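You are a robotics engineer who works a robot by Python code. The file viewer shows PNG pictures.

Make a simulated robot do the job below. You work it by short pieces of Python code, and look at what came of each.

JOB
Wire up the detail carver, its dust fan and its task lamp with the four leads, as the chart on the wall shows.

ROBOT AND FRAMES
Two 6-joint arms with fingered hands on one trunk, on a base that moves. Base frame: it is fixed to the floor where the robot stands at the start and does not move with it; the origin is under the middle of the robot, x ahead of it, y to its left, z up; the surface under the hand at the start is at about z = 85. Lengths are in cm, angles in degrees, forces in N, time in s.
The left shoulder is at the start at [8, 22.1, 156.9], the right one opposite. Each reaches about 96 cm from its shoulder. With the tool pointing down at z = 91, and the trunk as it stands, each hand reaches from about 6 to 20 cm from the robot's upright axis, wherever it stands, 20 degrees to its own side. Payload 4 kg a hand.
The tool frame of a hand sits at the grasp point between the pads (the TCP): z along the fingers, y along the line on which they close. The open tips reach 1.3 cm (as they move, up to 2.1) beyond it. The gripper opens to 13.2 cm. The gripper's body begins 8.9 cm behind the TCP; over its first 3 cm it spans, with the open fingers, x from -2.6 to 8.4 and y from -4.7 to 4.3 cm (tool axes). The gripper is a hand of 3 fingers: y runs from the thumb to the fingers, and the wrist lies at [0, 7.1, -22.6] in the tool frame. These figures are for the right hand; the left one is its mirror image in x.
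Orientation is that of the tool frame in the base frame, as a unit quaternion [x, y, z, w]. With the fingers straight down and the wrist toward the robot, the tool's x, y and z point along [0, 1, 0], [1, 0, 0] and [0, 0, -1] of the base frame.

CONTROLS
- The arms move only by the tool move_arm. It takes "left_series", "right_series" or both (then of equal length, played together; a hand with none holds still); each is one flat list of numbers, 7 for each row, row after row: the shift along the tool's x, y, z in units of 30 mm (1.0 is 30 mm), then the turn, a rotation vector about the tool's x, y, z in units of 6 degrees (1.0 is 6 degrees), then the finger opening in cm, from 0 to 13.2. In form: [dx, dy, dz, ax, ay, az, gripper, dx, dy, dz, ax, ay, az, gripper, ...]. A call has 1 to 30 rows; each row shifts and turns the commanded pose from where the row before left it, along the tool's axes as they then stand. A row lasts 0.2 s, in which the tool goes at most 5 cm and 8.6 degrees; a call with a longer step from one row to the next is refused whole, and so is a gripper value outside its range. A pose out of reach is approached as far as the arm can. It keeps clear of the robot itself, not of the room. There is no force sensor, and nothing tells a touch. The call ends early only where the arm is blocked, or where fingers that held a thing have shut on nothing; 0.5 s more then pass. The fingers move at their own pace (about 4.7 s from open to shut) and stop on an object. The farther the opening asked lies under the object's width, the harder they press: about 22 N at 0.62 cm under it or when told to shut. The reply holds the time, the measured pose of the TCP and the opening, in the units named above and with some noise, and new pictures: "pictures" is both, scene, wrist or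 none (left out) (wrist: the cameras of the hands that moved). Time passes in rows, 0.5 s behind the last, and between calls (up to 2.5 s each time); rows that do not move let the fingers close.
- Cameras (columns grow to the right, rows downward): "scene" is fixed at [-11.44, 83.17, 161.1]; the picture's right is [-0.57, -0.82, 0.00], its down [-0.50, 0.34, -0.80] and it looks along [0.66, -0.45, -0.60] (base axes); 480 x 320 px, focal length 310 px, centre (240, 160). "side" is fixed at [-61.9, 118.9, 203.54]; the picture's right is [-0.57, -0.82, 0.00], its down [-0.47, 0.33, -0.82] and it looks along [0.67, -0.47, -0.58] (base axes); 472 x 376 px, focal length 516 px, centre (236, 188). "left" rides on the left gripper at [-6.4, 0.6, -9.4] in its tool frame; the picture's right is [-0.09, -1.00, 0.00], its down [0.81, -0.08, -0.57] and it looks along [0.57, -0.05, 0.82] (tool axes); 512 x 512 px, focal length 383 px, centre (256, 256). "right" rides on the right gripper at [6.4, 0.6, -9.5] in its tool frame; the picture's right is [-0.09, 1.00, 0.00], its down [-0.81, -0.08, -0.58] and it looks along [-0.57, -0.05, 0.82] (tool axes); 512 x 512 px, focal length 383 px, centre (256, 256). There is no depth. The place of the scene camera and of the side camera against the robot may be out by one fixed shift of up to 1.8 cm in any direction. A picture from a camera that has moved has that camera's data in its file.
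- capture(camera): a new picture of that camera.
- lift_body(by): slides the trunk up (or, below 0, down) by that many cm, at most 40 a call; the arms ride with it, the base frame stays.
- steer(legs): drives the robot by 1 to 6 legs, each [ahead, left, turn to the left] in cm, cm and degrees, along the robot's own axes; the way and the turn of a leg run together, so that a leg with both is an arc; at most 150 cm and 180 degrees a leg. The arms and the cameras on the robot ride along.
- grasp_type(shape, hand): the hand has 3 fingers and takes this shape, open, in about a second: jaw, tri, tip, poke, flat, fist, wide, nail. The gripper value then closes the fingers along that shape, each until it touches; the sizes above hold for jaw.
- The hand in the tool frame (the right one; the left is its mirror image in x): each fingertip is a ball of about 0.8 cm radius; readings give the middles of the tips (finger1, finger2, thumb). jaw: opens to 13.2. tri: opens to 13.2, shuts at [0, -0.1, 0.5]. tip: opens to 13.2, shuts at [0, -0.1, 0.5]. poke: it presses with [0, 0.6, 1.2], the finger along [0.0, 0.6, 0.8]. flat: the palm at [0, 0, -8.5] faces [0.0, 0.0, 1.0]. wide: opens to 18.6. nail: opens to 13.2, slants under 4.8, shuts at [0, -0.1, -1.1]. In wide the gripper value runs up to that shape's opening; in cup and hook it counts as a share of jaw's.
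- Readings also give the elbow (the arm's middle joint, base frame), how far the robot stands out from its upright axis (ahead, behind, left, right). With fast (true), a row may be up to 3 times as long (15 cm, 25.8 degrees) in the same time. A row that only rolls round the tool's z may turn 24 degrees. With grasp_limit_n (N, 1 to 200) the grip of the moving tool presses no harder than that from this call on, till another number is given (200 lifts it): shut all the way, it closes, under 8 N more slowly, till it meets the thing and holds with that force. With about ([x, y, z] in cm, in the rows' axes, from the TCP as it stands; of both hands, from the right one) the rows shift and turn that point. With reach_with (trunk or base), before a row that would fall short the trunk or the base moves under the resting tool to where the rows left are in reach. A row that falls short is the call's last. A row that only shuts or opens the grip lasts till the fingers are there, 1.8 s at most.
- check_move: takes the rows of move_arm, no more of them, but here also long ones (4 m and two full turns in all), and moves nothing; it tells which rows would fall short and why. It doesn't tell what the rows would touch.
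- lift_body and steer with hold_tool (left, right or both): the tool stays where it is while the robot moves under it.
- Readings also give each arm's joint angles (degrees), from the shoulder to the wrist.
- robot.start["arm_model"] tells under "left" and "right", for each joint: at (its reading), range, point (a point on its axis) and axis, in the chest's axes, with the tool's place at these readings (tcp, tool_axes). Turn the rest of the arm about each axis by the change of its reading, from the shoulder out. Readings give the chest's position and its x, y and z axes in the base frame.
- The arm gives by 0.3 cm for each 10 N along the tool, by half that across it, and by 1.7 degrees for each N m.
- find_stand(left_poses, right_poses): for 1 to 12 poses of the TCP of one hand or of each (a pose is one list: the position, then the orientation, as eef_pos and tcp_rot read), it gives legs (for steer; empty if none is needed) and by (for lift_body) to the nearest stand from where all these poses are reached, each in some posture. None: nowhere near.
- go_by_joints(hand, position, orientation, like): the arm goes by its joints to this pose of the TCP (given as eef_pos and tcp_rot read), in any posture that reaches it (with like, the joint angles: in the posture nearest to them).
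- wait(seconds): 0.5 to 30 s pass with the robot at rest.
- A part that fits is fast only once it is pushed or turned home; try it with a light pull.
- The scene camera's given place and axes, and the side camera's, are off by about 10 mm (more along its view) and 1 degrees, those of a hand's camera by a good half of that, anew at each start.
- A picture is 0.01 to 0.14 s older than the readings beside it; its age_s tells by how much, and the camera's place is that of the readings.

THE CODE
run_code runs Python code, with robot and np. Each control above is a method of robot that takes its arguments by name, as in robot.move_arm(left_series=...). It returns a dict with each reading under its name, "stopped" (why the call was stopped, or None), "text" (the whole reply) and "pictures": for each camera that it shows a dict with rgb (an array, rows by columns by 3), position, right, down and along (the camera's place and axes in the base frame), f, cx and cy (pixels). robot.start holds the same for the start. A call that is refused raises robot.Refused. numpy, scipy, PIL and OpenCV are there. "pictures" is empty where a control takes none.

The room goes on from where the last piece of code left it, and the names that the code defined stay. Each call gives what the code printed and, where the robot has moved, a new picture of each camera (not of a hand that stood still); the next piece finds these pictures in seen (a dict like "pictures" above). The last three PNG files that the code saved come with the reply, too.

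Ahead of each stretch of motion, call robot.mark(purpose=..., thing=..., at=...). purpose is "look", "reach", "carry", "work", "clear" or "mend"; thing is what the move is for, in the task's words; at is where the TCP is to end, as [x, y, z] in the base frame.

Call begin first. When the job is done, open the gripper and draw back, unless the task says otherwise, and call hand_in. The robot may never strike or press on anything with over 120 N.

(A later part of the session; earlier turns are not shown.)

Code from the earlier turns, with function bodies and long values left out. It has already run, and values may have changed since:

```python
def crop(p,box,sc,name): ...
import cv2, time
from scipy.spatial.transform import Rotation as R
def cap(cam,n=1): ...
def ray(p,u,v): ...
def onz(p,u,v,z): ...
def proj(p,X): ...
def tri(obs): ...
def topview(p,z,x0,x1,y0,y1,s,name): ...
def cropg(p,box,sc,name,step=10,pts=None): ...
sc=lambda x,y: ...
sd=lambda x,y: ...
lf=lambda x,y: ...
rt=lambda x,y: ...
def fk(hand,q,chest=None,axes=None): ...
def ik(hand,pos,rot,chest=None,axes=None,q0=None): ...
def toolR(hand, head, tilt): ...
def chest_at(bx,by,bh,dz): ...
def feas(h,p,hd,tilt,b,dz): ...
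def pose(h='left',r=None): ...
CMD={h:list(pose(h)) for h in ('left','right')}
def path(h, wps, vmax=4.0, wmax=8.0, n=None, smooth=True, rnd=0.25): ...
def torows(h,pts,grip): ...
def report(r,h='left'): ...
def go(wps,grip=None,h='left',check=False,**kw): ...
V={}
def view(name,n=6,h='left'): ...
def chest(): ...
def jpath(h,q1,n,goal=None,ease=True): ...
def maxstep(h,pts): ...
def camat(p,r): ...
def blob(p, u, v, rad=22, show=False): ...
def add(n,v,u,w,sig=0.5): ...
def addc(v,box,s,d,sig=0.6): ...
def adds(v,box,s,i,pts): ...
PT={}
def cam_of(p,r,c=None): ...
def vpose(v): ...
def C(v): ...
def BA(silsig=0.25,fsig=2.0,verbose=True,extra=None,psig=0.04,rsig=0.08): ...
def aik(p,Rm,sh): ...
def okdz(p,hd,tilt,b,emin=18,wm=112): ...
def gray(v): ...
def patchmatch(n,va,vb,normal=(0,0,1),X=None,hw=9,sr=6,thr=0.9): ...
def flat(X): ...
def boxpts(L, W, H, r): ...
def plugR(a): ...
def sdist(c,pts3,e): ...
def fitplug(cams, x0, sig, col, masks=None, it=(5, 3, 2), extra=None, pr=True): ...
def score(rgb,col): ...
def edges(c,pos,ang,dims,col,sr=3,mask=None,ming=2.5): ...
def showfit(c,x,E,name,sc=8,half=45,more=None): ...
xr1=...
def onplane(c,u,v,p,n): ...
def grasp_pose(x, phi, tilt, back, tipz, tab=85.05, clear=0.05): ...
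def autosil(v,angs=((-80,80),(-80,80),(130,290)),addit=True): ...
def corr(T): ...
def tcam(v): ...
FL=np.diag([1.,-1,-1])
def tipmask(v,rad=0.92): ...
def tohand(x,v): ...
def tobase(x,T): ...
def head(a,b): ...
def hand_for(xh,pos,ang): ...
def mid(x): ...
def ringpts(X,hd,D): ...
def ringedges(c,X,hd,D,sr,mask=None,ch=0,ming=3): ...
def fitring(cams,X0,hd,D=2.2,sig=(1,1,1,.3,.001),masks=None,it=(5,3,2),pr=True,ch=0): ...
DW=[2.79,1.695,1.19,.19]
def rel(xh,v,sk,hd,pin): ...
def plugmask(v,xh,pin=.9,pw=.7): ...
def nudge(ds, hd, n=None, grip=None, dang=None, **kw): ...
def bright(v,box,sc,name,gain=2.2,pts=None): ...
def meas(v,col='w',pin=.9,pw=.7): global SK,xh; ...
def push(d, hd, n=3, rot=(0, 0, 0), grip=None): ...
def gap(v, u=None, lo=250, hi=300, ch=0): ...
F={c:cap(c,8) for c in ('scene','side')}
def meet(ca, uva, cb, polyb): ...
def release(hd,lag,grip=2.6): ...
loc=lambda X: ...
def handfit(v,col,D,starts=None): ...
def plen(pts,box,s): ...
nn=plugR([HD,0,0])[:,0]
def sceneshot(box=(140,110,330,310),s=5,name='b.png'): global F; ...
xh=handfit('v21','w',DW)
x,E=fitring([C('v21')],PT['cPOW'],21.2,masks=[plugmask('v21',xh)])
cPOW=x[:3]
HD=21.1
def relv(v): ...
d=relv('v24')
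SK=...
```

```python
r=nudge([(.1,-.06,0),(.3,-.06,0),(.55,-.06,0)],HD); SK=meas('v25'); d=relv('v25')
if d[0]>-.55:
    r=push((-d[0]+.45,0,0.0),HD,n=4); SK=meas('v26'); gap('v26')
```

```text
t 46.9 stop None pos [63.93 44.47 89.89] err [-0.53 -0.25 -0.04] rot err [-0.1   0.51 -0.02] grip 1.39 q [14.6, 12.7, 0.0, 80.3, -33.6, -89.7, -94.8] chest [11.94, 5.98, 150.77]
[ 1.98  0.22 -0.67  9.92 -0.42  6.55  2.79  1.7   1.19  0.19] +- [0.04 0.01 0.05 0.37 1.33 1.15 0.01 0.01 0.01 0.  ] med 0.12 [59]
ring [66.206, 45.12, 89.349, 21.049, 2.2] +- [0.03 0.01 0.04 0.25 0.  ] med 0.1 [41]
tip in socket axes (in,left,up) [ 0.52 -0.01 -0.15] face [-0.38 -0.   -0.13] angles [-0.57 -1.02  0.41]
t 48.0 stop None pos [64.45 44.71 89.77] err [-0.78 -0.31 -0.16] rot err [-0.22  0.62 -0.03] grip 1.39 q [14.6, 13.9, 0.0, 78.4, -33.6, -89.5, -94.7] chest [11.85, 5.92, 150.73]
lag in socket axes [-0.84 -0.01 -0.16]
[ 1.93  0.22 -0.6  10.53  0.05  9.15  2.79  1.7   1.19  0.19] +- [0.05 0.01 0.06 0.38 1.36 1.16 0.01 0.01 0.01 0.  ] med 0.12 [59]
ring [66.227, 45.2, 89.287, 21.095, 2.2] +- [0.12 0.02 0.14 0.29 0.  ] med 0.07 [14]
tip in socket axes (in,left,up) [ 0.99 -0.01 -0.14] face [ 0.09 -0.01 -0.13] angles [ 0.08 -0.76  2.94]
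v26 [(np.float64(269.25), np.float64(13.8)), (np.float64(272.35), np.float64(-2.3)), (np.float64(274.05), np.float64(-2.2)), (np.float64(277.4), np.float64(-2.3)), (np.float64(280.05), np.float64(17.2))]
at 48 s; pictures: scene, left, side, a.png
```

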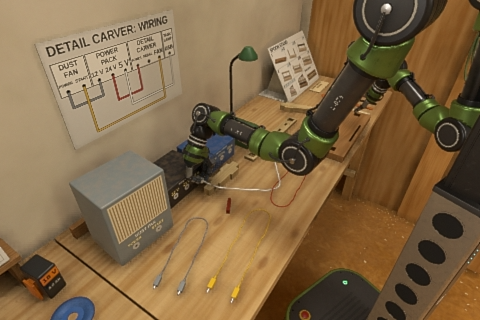

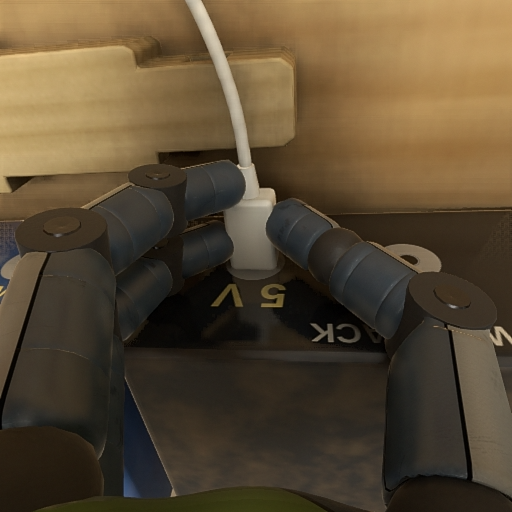

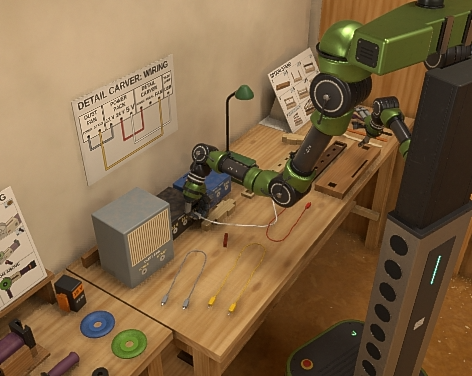

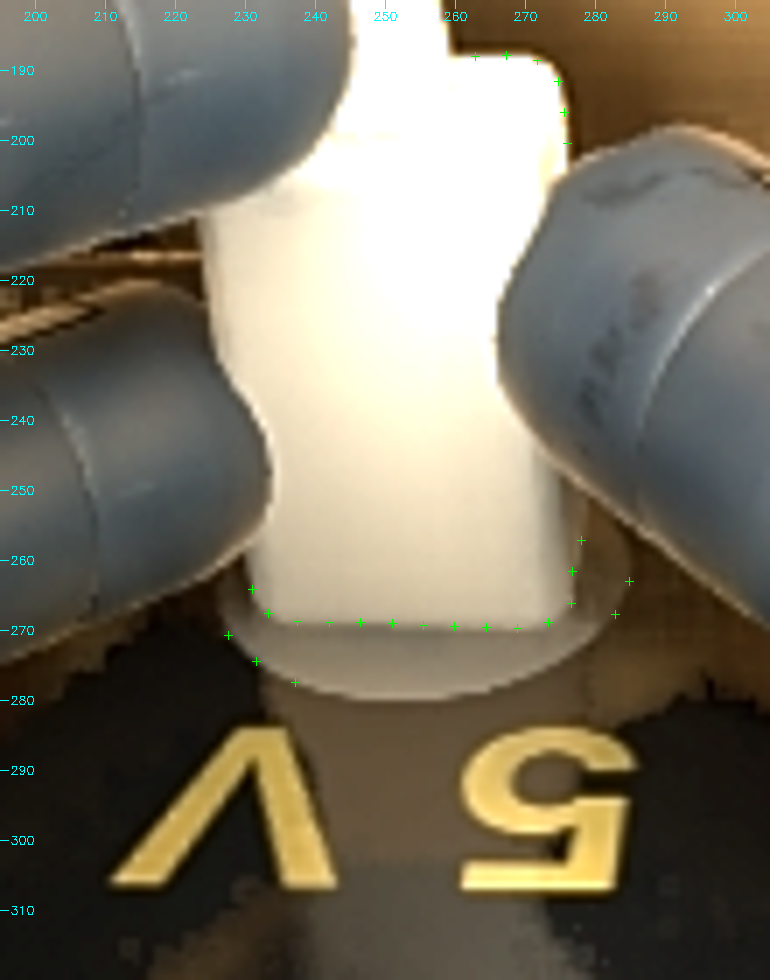

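```python
robot.mark(purpose='work',thing='seat the white plug in 5 V and check it with a light pull',at=pose()[0].tolist())
r=nudge([(.12,0,.04),(.12,0,.04),(-.3,0,.04),(-.8,0,.03),(-1.2,0,.02)],HD); SK=meas('v27'); gap('v27')
sceneshot((180,115,325,235),7)
```

```text
t 49.2 stop None pos [64.43 44.67 89.78] err [ 0.32  0.08 -0.17] rot err [-0.05  0.05 -0.11] grip 1.39 q [14.6, 12.8, 0.0, 80.3, -33.7, -89.4, -94.5] chest [12.2, 6.18, 150.79]
[ 2.01  0.26 -0.63 10.6   0.09  8.4   2.79  1.69  1.19  0.19] +- [0.05 0.01 0.05 0.37 1.34 1.11 0.01 0.01 0.01 0.  ] med 0.14 [58]
ring [66.321, 45.206, 89.246, 21.128, 2.2] +- [0.1  0.02 0.11 0.29 0.  ] med 0.09 [17]
tip in socket axes (in,left,up) [ 0.97 -0.   -0.09] face [ 0.07 -0.   -0.09] angles [ 0.08 -0.14  2.14]
v27 [(np.float64(270.8), np.float64(12.4)), (np.float64(278.55), np.float64(-2.2)), (np.float64(281.4), np.float64(14.9))]
at 49 s; pictures: scene, side, a.png, b.png
```

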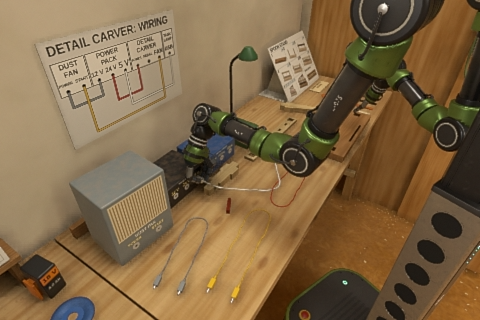

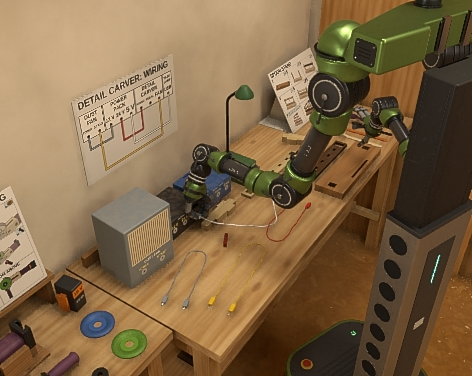

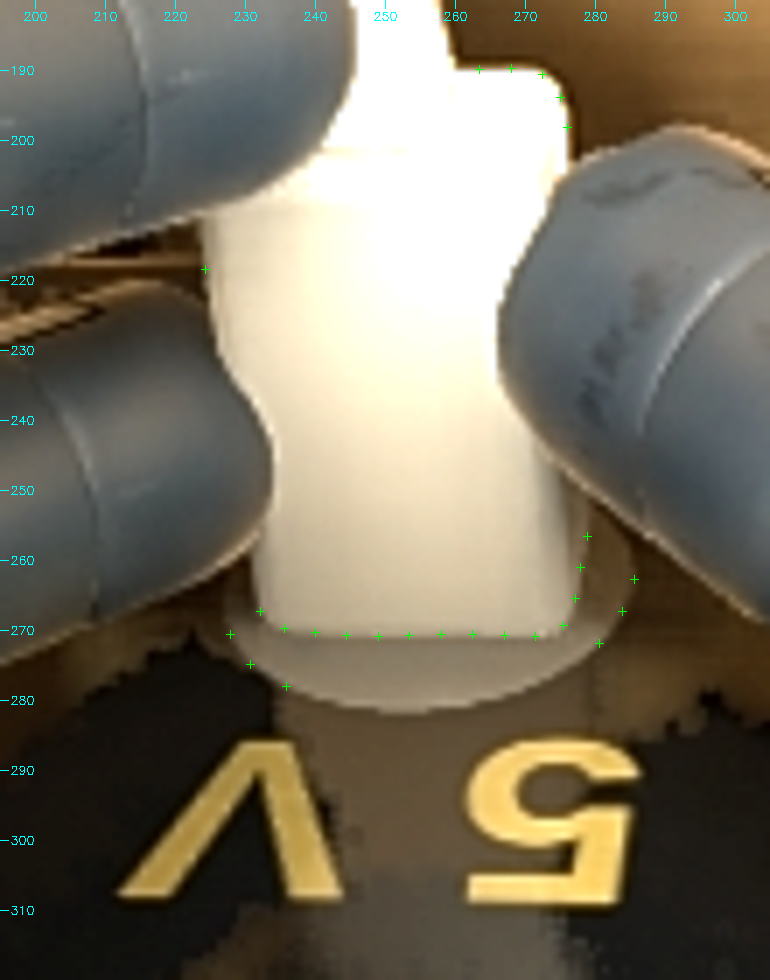

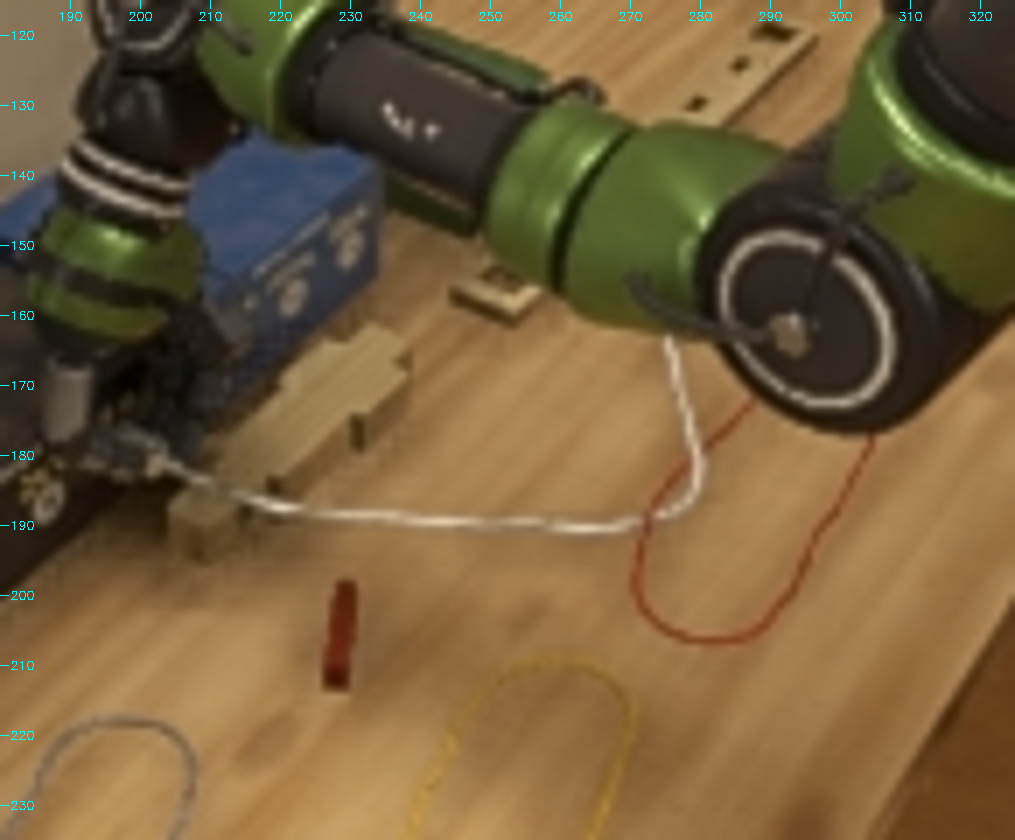

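```python
r=release(HD,.3); view('v28')
DB=[2.75,1.25,1.25,.19]
xr1=np.array([*onz(C('v3'),*proj(C('v3'),xr1[:3]),85.7),-68,0,0,*DB])
G=grasp_pose(xr1,6,1.0,2.1,0.52,tab=85.07,clear=0.0); f=plugR([xr1[3],0,0])
robot.mark(purpose='reach',thing='red lead, first plug',at=G[0].tolist())
p0,r0=CMD['left']
wp=[(p0+[-.3,-.1,3.2],r0),((59,28,95.5),toolR('left',-25,1)),(G[0]-f[:,0]*0.8+[0,0,2.8],G[1])]
go(wp,check=True)
r=go(wp,grip=2.6); view('v29')
xr1,E=fitplug([C('v29')],xr1,[.8,.8,.03,10,.5,.5,.2,.1,.1,.03],'r',it=(10,8,5,3,2),masks=[tipmask('v29')]); showfit(C('v29'),xr1,E[0],'a.png',7,60)
bright('v28',(195,180,305,320),5,'b.png',1.3)
```

```text
t 50.4 stop None pos [64.47 44.69 89.79] err [ 0.08 -0.   -0.16] rot err [0.06 0.07 0.12] grip 2.86 q [14.6, 13.0, 0.0, 80.1, -33.7, -89.5, -94.5] chest [12.16, 6.16, 150.79]
13 every row is in reach
left fingertips at the last pose, as now bent (base frame): [[52.4, 10.4, 88.7], [53.0, 8.1, 88.8], [57.0, 10.5, 88.8]]
t 54.4 stop None pos [54.82  9.75 89.21] err [ 0.06 -0.13 -0.  ] rot err [-0.09  0.21 -0.22] grip 2.72 q [-35.4, -5.7, 0.0, 99.8, -31.7, -68.9, -123.6] chest [12.11, 6.01, 150.9]
[ 55.83   6.99  85.7  -69.69   0.01   0.09   2.73   1.27   1.27   0.2 ] +- [0.02 0.04 0.03 0.23 0.5  0.41 0.06 0.01 0.09 0.02] med 0.1 [107]
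at 54 s; pictures: scene, left, side, a.png, b.png
```

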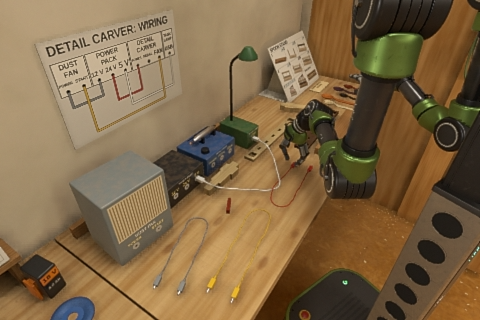

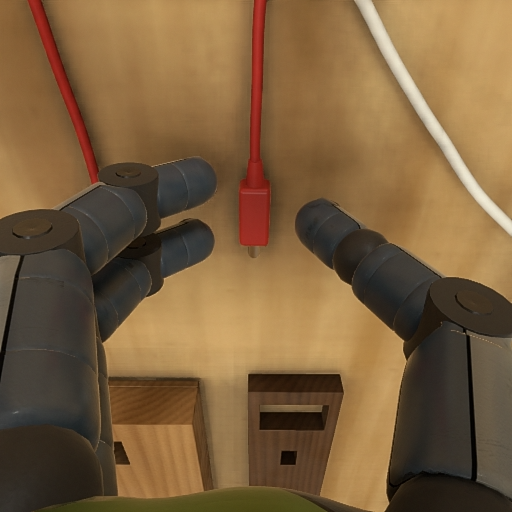

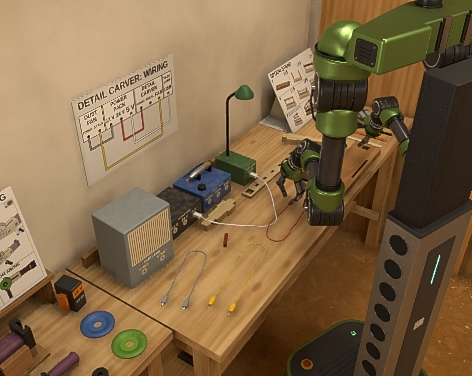

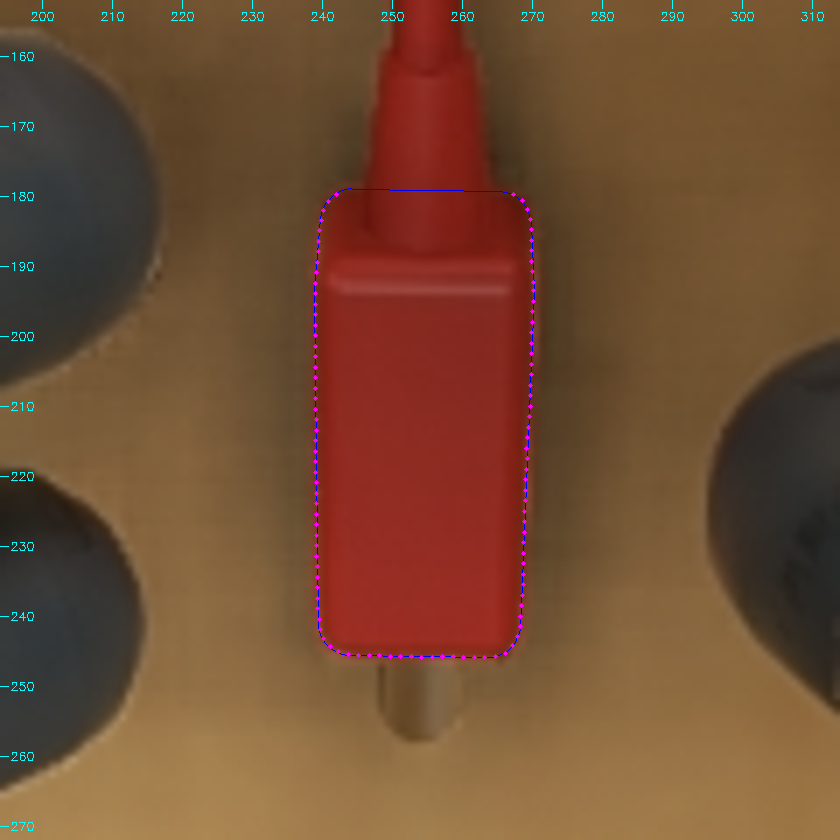

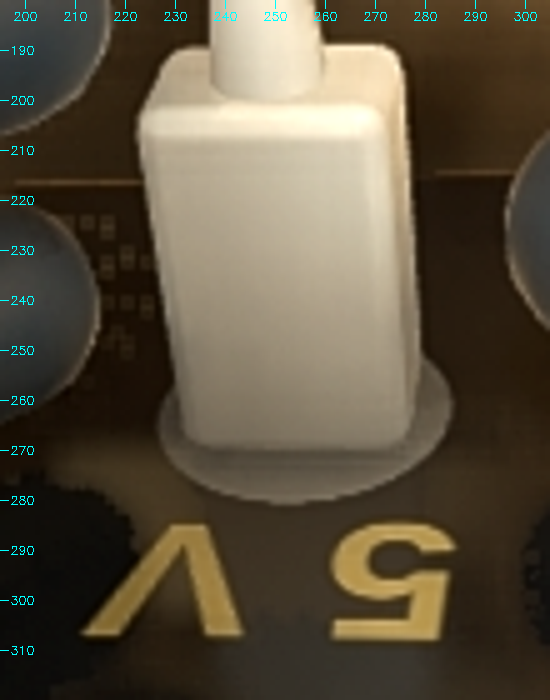

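```python
DB=[2.78,1.29,1.29,.19]
def grasp_pose2(x,phi=5,tilt=1.0,back=2.08,roll=-2.5,clear=-0.02):
    Q=plugR([x[3],0,0]); Rm=R.from_rotvec(Q[:,0]*np.radians(roll)).as_matrix()@toolR('left',x[3]-phi,tilt)
    tips=np.array([(1.2,1.95,.52),(-1.2,1.95,.52),(0,-1.95,.38)])@Rm.T
    p=np.r_[x[:2],0]-Q[:,0]*back-Rm[:,2]*.5; p[2]=85.07+.8+clear-tips[:,2].min()
    return p,Rm
def pick(x,col,D,tag,n=3,**kw):
    global xh
    G=grasp_pose2(x,**kw)
    r=go([corr(G)],grip=2.1,n=n); view(tag+'a')
    y,E=fitplug([tcam(tag+'a')],[*tohand(x,tag+'a')[:6],*D],[.5,.5,.5,5,.5,.5,.01,.01,.01,.005],col,masks=[tipmask(tag+'a')],it=(8,5,3,2))
    t=(V[tag+'a']['tips']@FL-y[:3])@plugR(y[3:6]); print(t)
    if t[:,2].max()<0.62 and -1.3<t[1,0]<-0.75:
        r=go([CMD['left']],grip=0,n=1); view(tag+'b',10); print(r['left_fingertips'])
        xh=handfit(tag+'b',col,D)
    else: print('NOT SHUT')
    return y
y=pick(xr1,'r',DB,'r1')
```

```text
t 55.6 stop None pos [55.1   8.73 86.49] err [ 0.04 -0.35  0.17] rot err [-0.21 -0.09 -0.02] grip 2.13 q [-35.2, -3.7, 0.0, 93.5, -30.3, -65.9, -122.4] chest [12.02, 5.98, 150.85]
[ 2.13  0.11 -1.07  3.55 -1.26  2.39  2.78  1.29  1.29  0.19] +- [0.04 0.01 0.06 0.17 0.49 0.37 0.01 0.01 0.01 0.  ] med 0.09 [128]
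[[-3.44 -1.59  0.55]
 [-1.05 -1.81  0.64]
 [-2.03  1.74  0.64]]
NOT SHUT
at 56 s; pictures: scene, left, side
```

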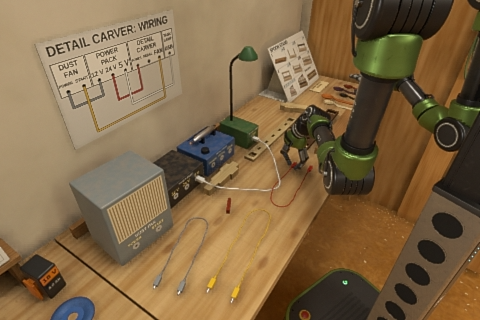

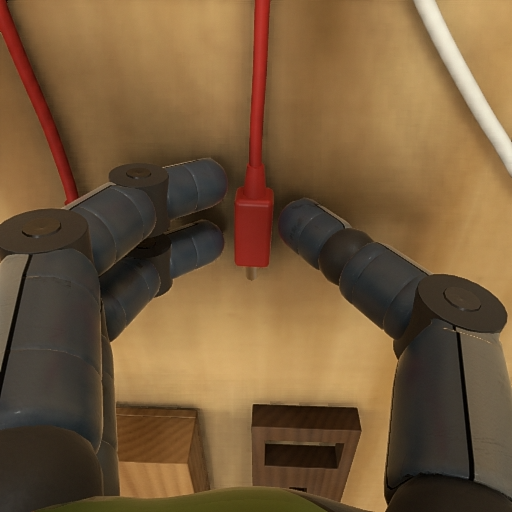

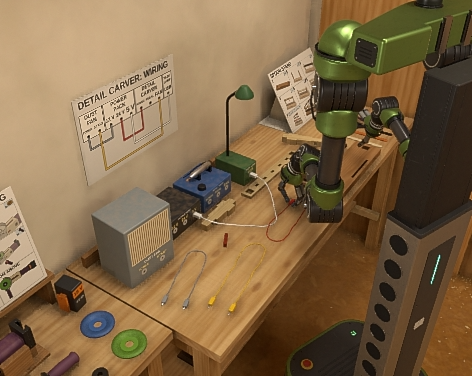

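```python
def topw(v,z,ctr,half,s=20):
    c=C(v); g=np.arange(-half,half,1/s); X,Y=np.meshgrid(ctr[0]+g,ctr[1]+g); uv=(proj(c,np.stack([X,Y,np.full_like(X,z)],-1))-.5).astype(np.float32)
    return cv2.remap(gray(v),uv[...,0],uv[...,1],cv2.INTER_CUBIC)
ctr=onz(C('r1a'),302,447,86.5); print(ctr)
A=topw('r1a',86.5,ctr,3.5)
for v in ('v5','v6','v29'):
    B=topw(v,86.5,ctr,3.5); M=np.eye(2,3,dtype=np.float32)
    cc,M=cv2.findTransformECC(A,B,M,cv2.MOTION_AFFINE,(3,200,1e-6),None,3)
    w=np.array([np.cos(.26),np.sin(.26)]); k=np.linalg.norm(M[:,:2]@w); print(v,round(cc,3),round(k,4),'this view is higher than read, against r1a, by',(C(v)['position'][2]-86.5)*(1/k-1),V[v]['tcp'][0][2])
for v in ('v29','r1a'): fitplug([C(v)],xr1,[.8,.8,.01,10,.5,.5,.2,.1,.1,.03],'r',it=(8,5,3,2),masks=[tipmask(v)])
cropg(V['r1a'],(170,140,340,300),6,'a.png')
```

```text
[62.7  -3.83 86.5 ]
v5 0.895 1.0064 this view is higher than read, against r1a, by -0.08399552454275179 88.95
v6 0.961 0.9844 this view is higher than read, against r1a, by 0.17199209080646968 86.53
v29 0.925 1.0015 this view is higher than read, against r1a, by -0.019781633575329777 89.21
[ 55.83   6.99  85.7  -69.69   0.02   0.13   2.73   1.27   1.29   0.21] +- [0.01 0.03 0.01 0.23 0.5  0.41 0.06 0.01 0.09 0.02] med 0.09 [107]
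[ 55.69   6.83  85.7  -70.96   0.01   0.07   2.74   1.27   1.28   0.2 ] +- [0.01 0.03 0.01 0.17 0.49 0.38 0.05 0.01 0.07 0.02] med 0.09 [128]
at 56 s; pictures: a.png
```

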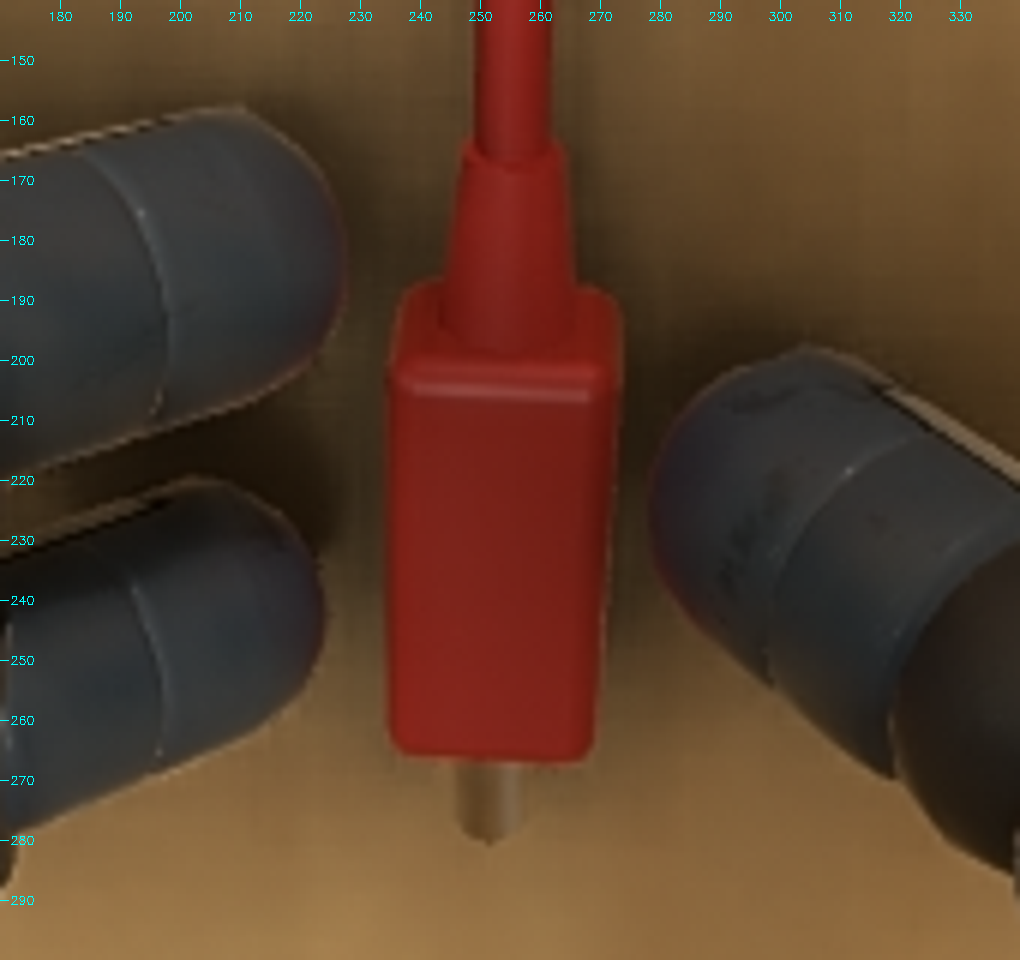

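```python
DB=[2.73,1.266,1.27,.2]
r=go([CMD['left']],grip=0,n=1); view('r1b',10); print(r['left_fingertips'])
PITCH0=-1
xh=handfit('r1b','r',DB)
sceneshot((180,115,325,235),7)
```

```text
t 56.9 stop None pos [55.14  8.74 86.46] err [ 0.08 -0.34  0.14] rot err [-0.24  0.07 -0.19] grip 1.05 q [-35.2, -3.7, 0.0, 93.5, -30.2, -65.8, -122.6] chest [12.11, 6.04, 150.8]
[[-1.15, 1.0, 0.55], [1.22, 1.26, 0.54], [-0.01, -1.06, 0.25]]
in hand [ 2.01  0.22 -0.72  7.53 -1.46  3.8   2.73  1.26  1.27  0.2 ] score 46.8 tips [[-3.29, -0.79, 0.14], [-0.98, -1.35, 0.25], [-1.9, 1.12, 0.35]]
at 57 s; pictures: scene, left, side, a.png, b.png
```

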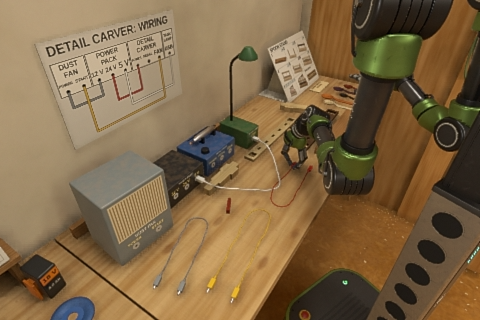

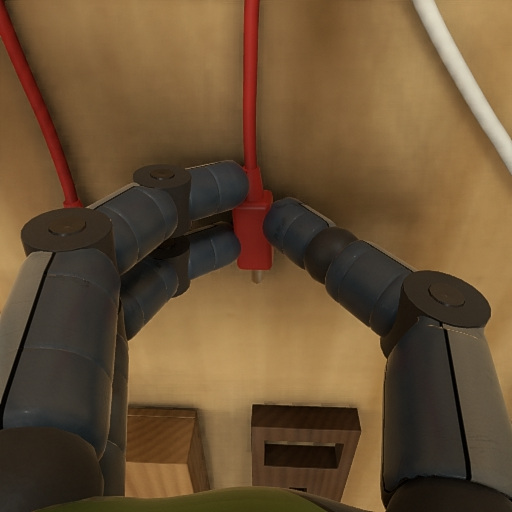

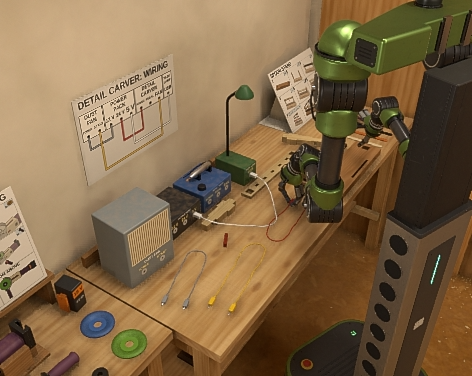

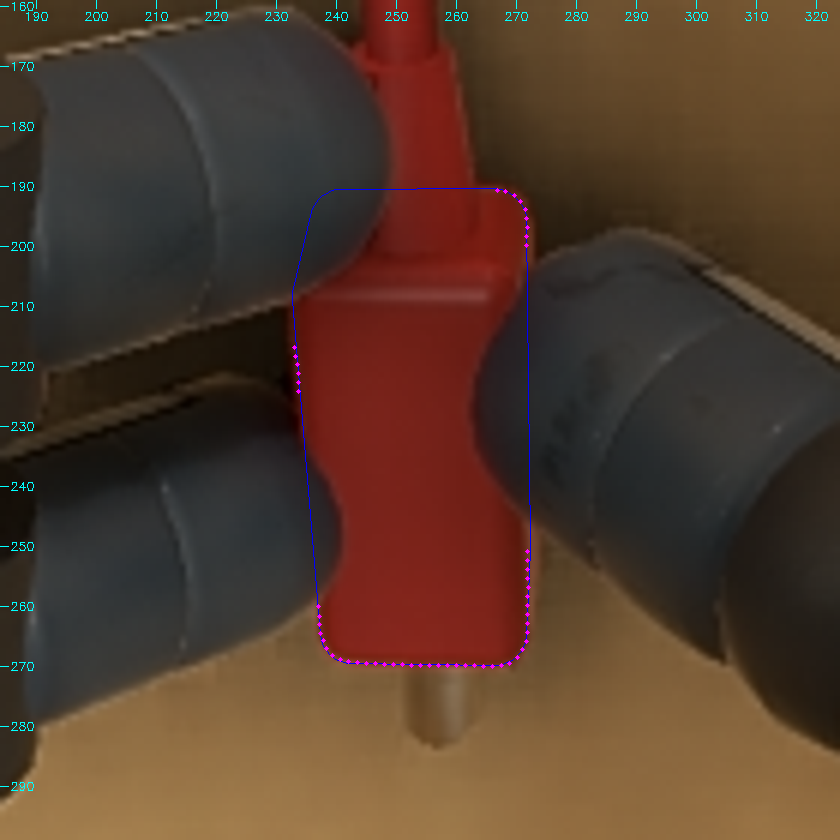

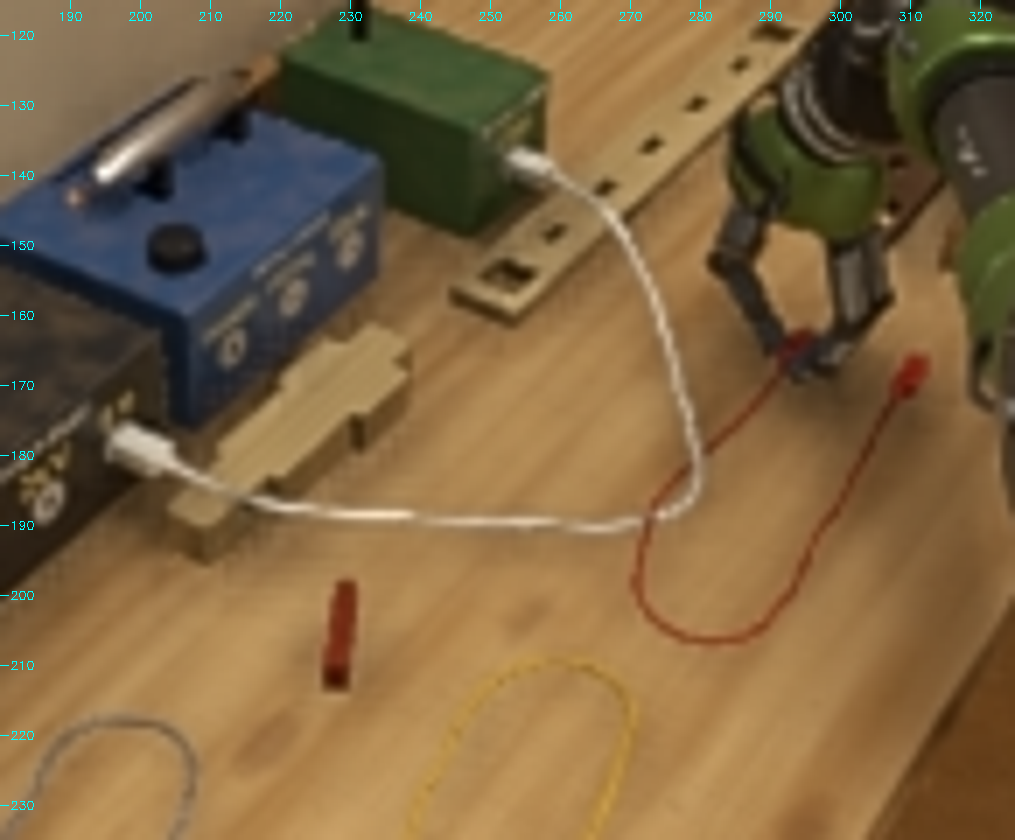

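```python
HD=21.1; nn=plugR([HD,0,0])[:,0]; lt=plugR([HD,0,0])[:,1]
S5=np.array([66.2,45.15,89.35]); SK=S5+lt*5.5
xb=tobase(xh,pose())
wp=[hand_for(xh,xb[:3]+[.5,.8,4],(xb[3]+6,0,xb[5])),hand_for(xh,(63.5,15,94),(-25,0,2)),hand_for(xh,(65.5,26,94.5),(10,0,0)),hand_for(xh,(64,39,94.5),(28,0,0))]
go(wp,check=True,vmax=2.5)
robot.mark(purpose='carry',thing='red lead to the power pack 24 V socket',at=hand_for(xh,SK,(HD,0,0))[0].tolist())
r=go(wp,vmax=2.5); view('r1c')
sceneshot((180,115,325,235),7); cropg(F['side'],(175,150,320,270),7,'c.png')
```

```text
17 every row is in reach
left fingertips at the last pose, as now bent (base frame): [[61.5, 36.6, 94.7], [63.8, 37.4, 94.8], [61.8, 39.1, 94.9]]
t 61.0 stop None pos [62.31 38.21 95.3 ] err [0.15 0.09 0.13] rot err [ 0.09 -0.06  0.13] grip 1.07 q [5.6, 9.1, 0.0, 93.8, -37.5, -107.4, -84.8] chest [12.05, 6.02, 150.93]
at 61 s; pictures: scene, left, side, b.png, c.png
```

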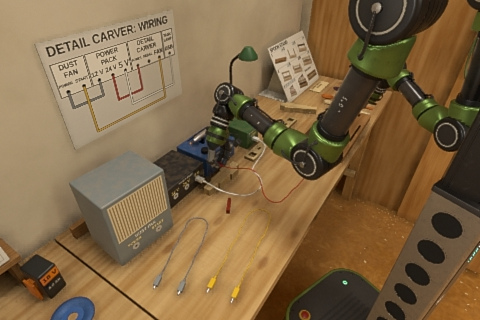

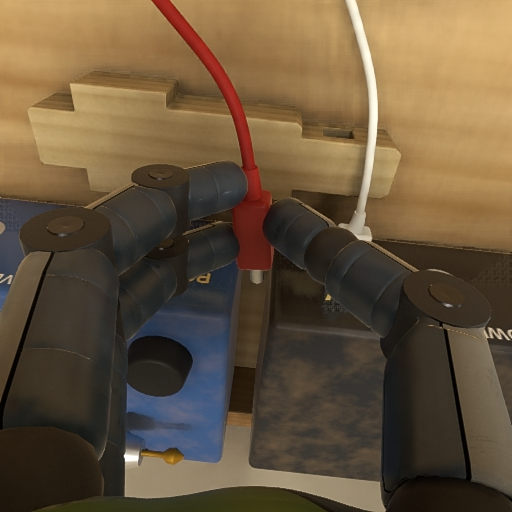

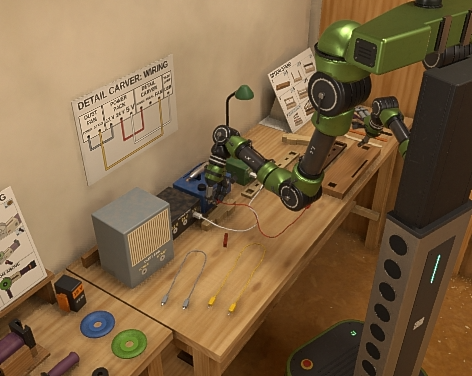

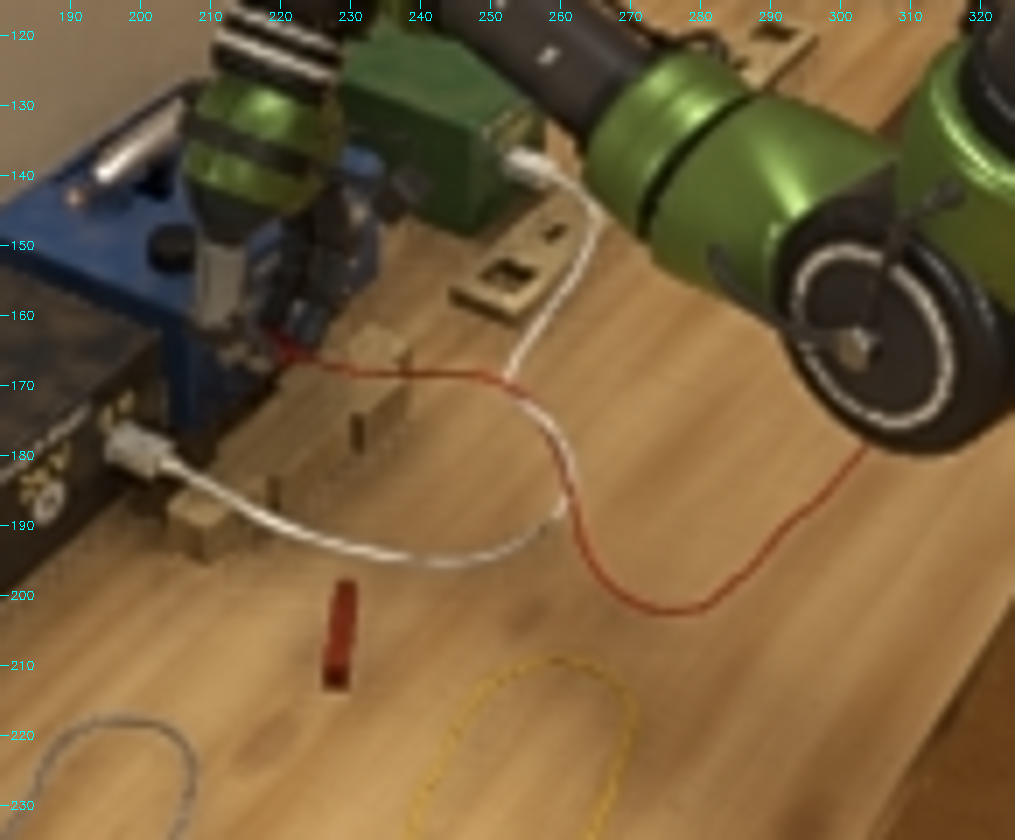

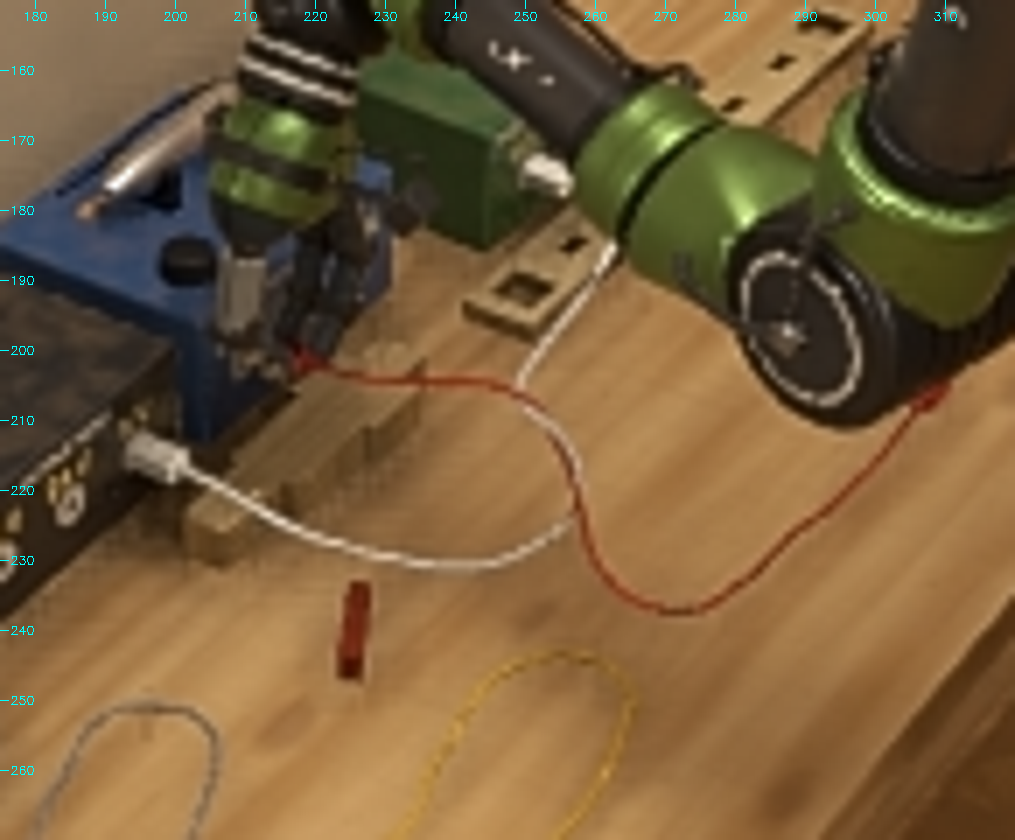

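```python
xh=handfit('r1c','r',DB)
wp=[hand_for(xh,(65,46.5,96),(28,0,0)),hand_for(xh,SK-nn*1.9+lt*.6+[0,0,5],(HD+3,0,0)),hand_for(xh,SK-nn*1.6,(HD,0,0))]
go(wp,check=True,vmax=2.2)
r=go(wp,vmax=2.2)
SK=meas('r1d','r',.95,.4)
sceneshot((170,115,325,235),6.5)
```

```text
in hand [ 2.04  0.24 -0.77  8.42 -0.79  6.32  2.73  1.26  1.27  0.2 ] score 43.5 tips [[-3.44, -0.94, 0.31], [-1.03, -1.33, 0.37], [-1.88, 1.24, 0.33]]
10 every row is in reach
left fingertips at the last pose, as now bent (base frame): [[59.9, 47.6, 89.6], [62.3, 48.1, 89.7], [60.6, 50.1, 89.7]]
t 63.8 stop None pos [60.84 48.84 90.03] err [ 0.09 -0.26 -0.05] rot err [ 0.18 -0.    0.28] grip 1.05 q [20.9, 9.1, 0.0, 85.5, -33.5, -87.7, -98.2] chest [12.05, 6.07, 150.93]
[ 2.05  0.25 -0.79  8.87 -0.7   6.78  2.73  1.26  1.27  0.2 ] +- [0.05 0.01 0.07 0.33 1.43 1.28 0.01 0.01 0.01 0.  ] med 0.14 [58]
ring [64.405, 50.288, 89.221, 21.224, 2.2] +- [0.03 0.01 0.03 0.23 0.  ] med 0.1 [61]
tip in socket axes (in,left,up) [-0.82 -0.18  0.06] face [-1.77 -0.19  0.06] angles [0.73 0.1  0.62]
at 64 s; pictures: scene, left, side, a.png, b.png
```

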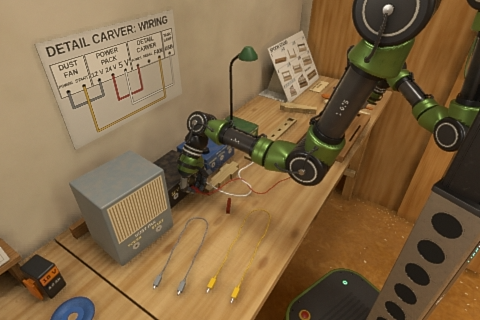

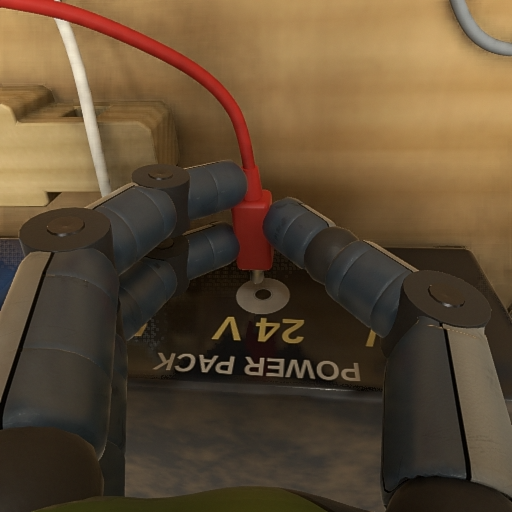

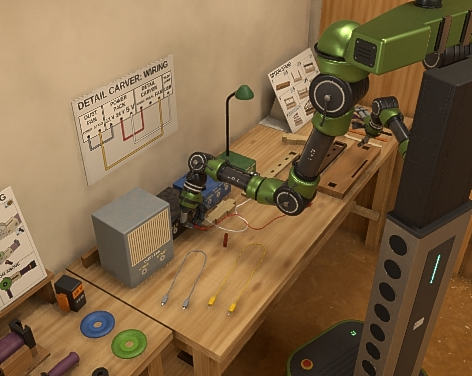

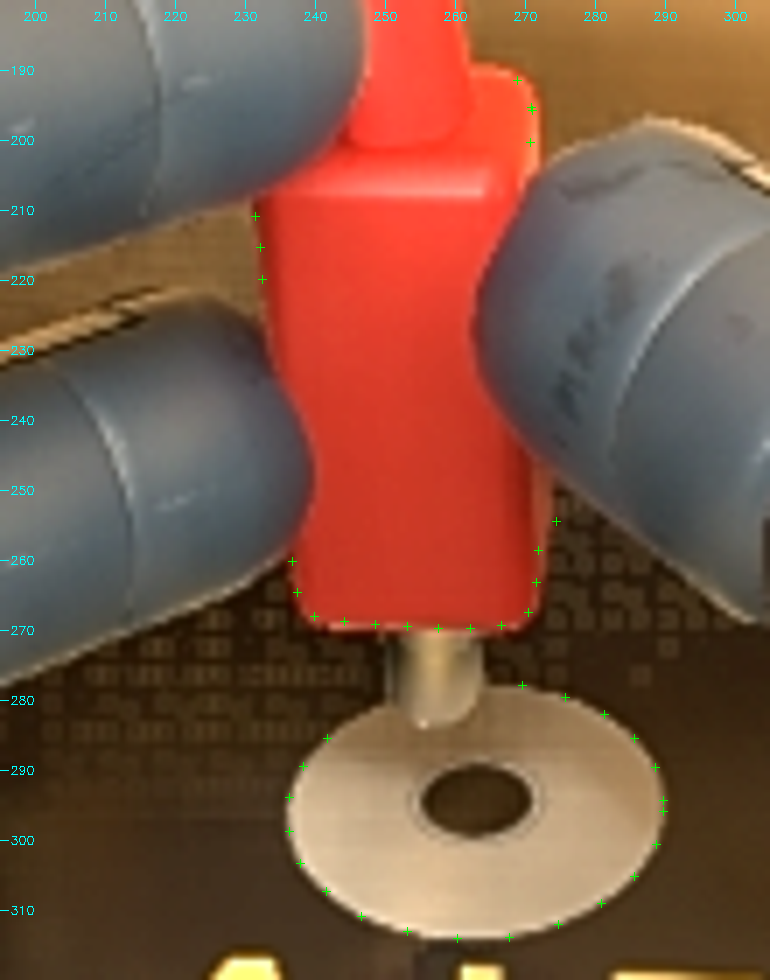

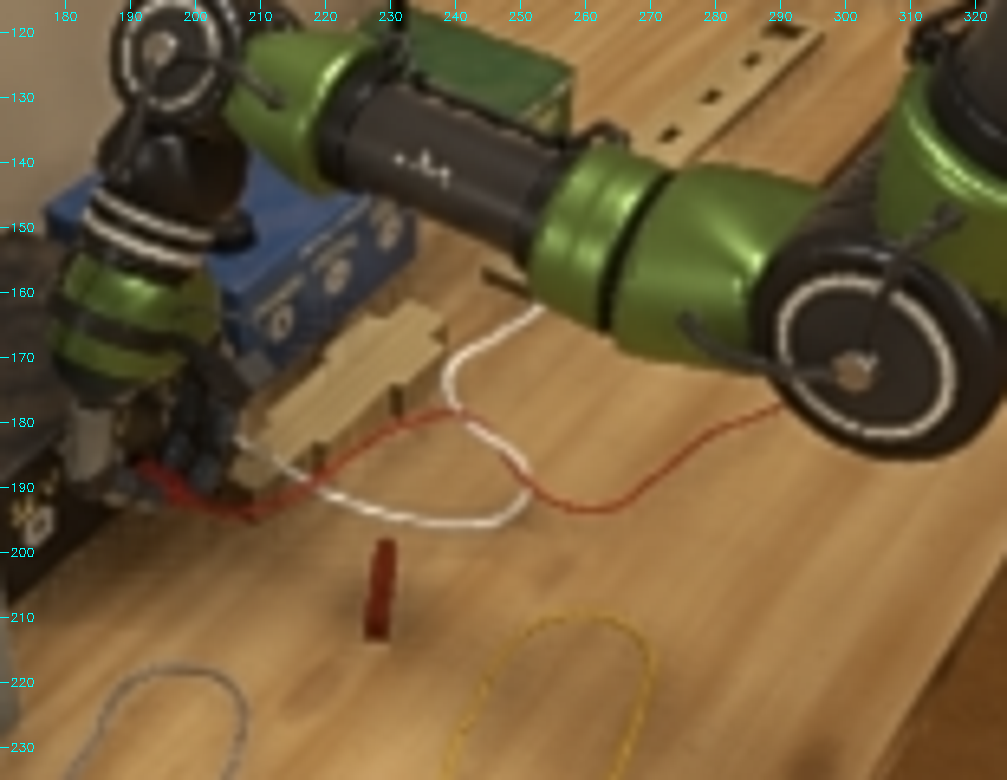

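```python
def tipv(v,pin):
    xb=tobase(xh,vpose(v)); return plugR([HD,0,0]).T@(xb[:3]+plugR(xb[3:6])[:,0]*pin-SK),xb[3:6]-[HD,0,0]
robot.mark(purpose='work',thing='push the red plug into the 24 V socket',at=hand_for(xh,SK,(HD,0,0))[0].tolist())
r=push((.55,.18,-.05),HD,n=2,rot=(0,0,-.6)); SK=meas('r1e','r',.95,.4); d,a=tipv('r1e',.95); bright('r1e',(215,240,305,320),9,'b.png')
if abs(d[1])<.12 and abs(d[2])<.12:
    r=nudge([(.1,-d[1],-d[2]*.7),(.3,-d[1],-d[2]*.7),(.5,-d[1],-d[2]*.7),(-d[0]+.5,-d[1],-d[2]*.7)],HD); SK=meas('r1f','r',.95,.4)
```

```text
t 64.6 stop None pos [61.28 49.22 90.01] err [ 0.09 -0.27 -0.02] rot err [-0.18  0.27  0.27] grip 1.05 q [21.2, 10.2, 0.0, 83.9, -33.1, -87.2, -98.8] chest [12.06, 6.07, 150.93]
lag in socket axes [-0.02 -0.28 -0.02]
[ 2.03  0.24 -0.76  8.89 -0.99  6.18  2.73  1.26  1.27  0.2 ] +- [0.05 0.01 0.06 0.29 1.37 1.12 0.01 0.01 0.01 0.  ] med 0.12 [56]
ring [64.447, 50.396, 89.352, 21.163, 2.2] +- [0.02 0.01 0.03 0.22 0.  ] med 0.09 [59]
tip in socket axes (in,left,up) [-0.38 -0.1  -0.08] face [-1.33 -0.11 -0.07] angles [ 0.12 -0.58 -0.22]
t 66.0 stop None pos [61.86 49.6  89.98] err [-0.12 -0.3  -0.11] rot err [-0.2   0.49  0.03] grip 1.07 q [21.5, 11.6, 0.0, 81.9, -33.0, -86.6, -99.2] chest [12.06, 6.04, 150.78]
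[ 2.02  0.17 -0.79  8.28 -1.08  8.35  2.73  1.26  1.27  0.2 ] +- [0.05 0.01 0.06 0.38 1.43 1.32 0.01 0.01 0.01 0.  ] med 0.1 [52]
ring [64.377, 50.314, 89.305, 21.23, 2.2] +- [0.03 0.01 0.03 0.23 0.  ] med 0.1 [52]
tip in socket axes (in,left,up) [ 0.36 -0.   -0.1 ] face [-0.59  0.01 -0.09] angles [-0.74 -0.81  2.01]
at 66 s; pictures: scene, left, side, b.png, a.png
```

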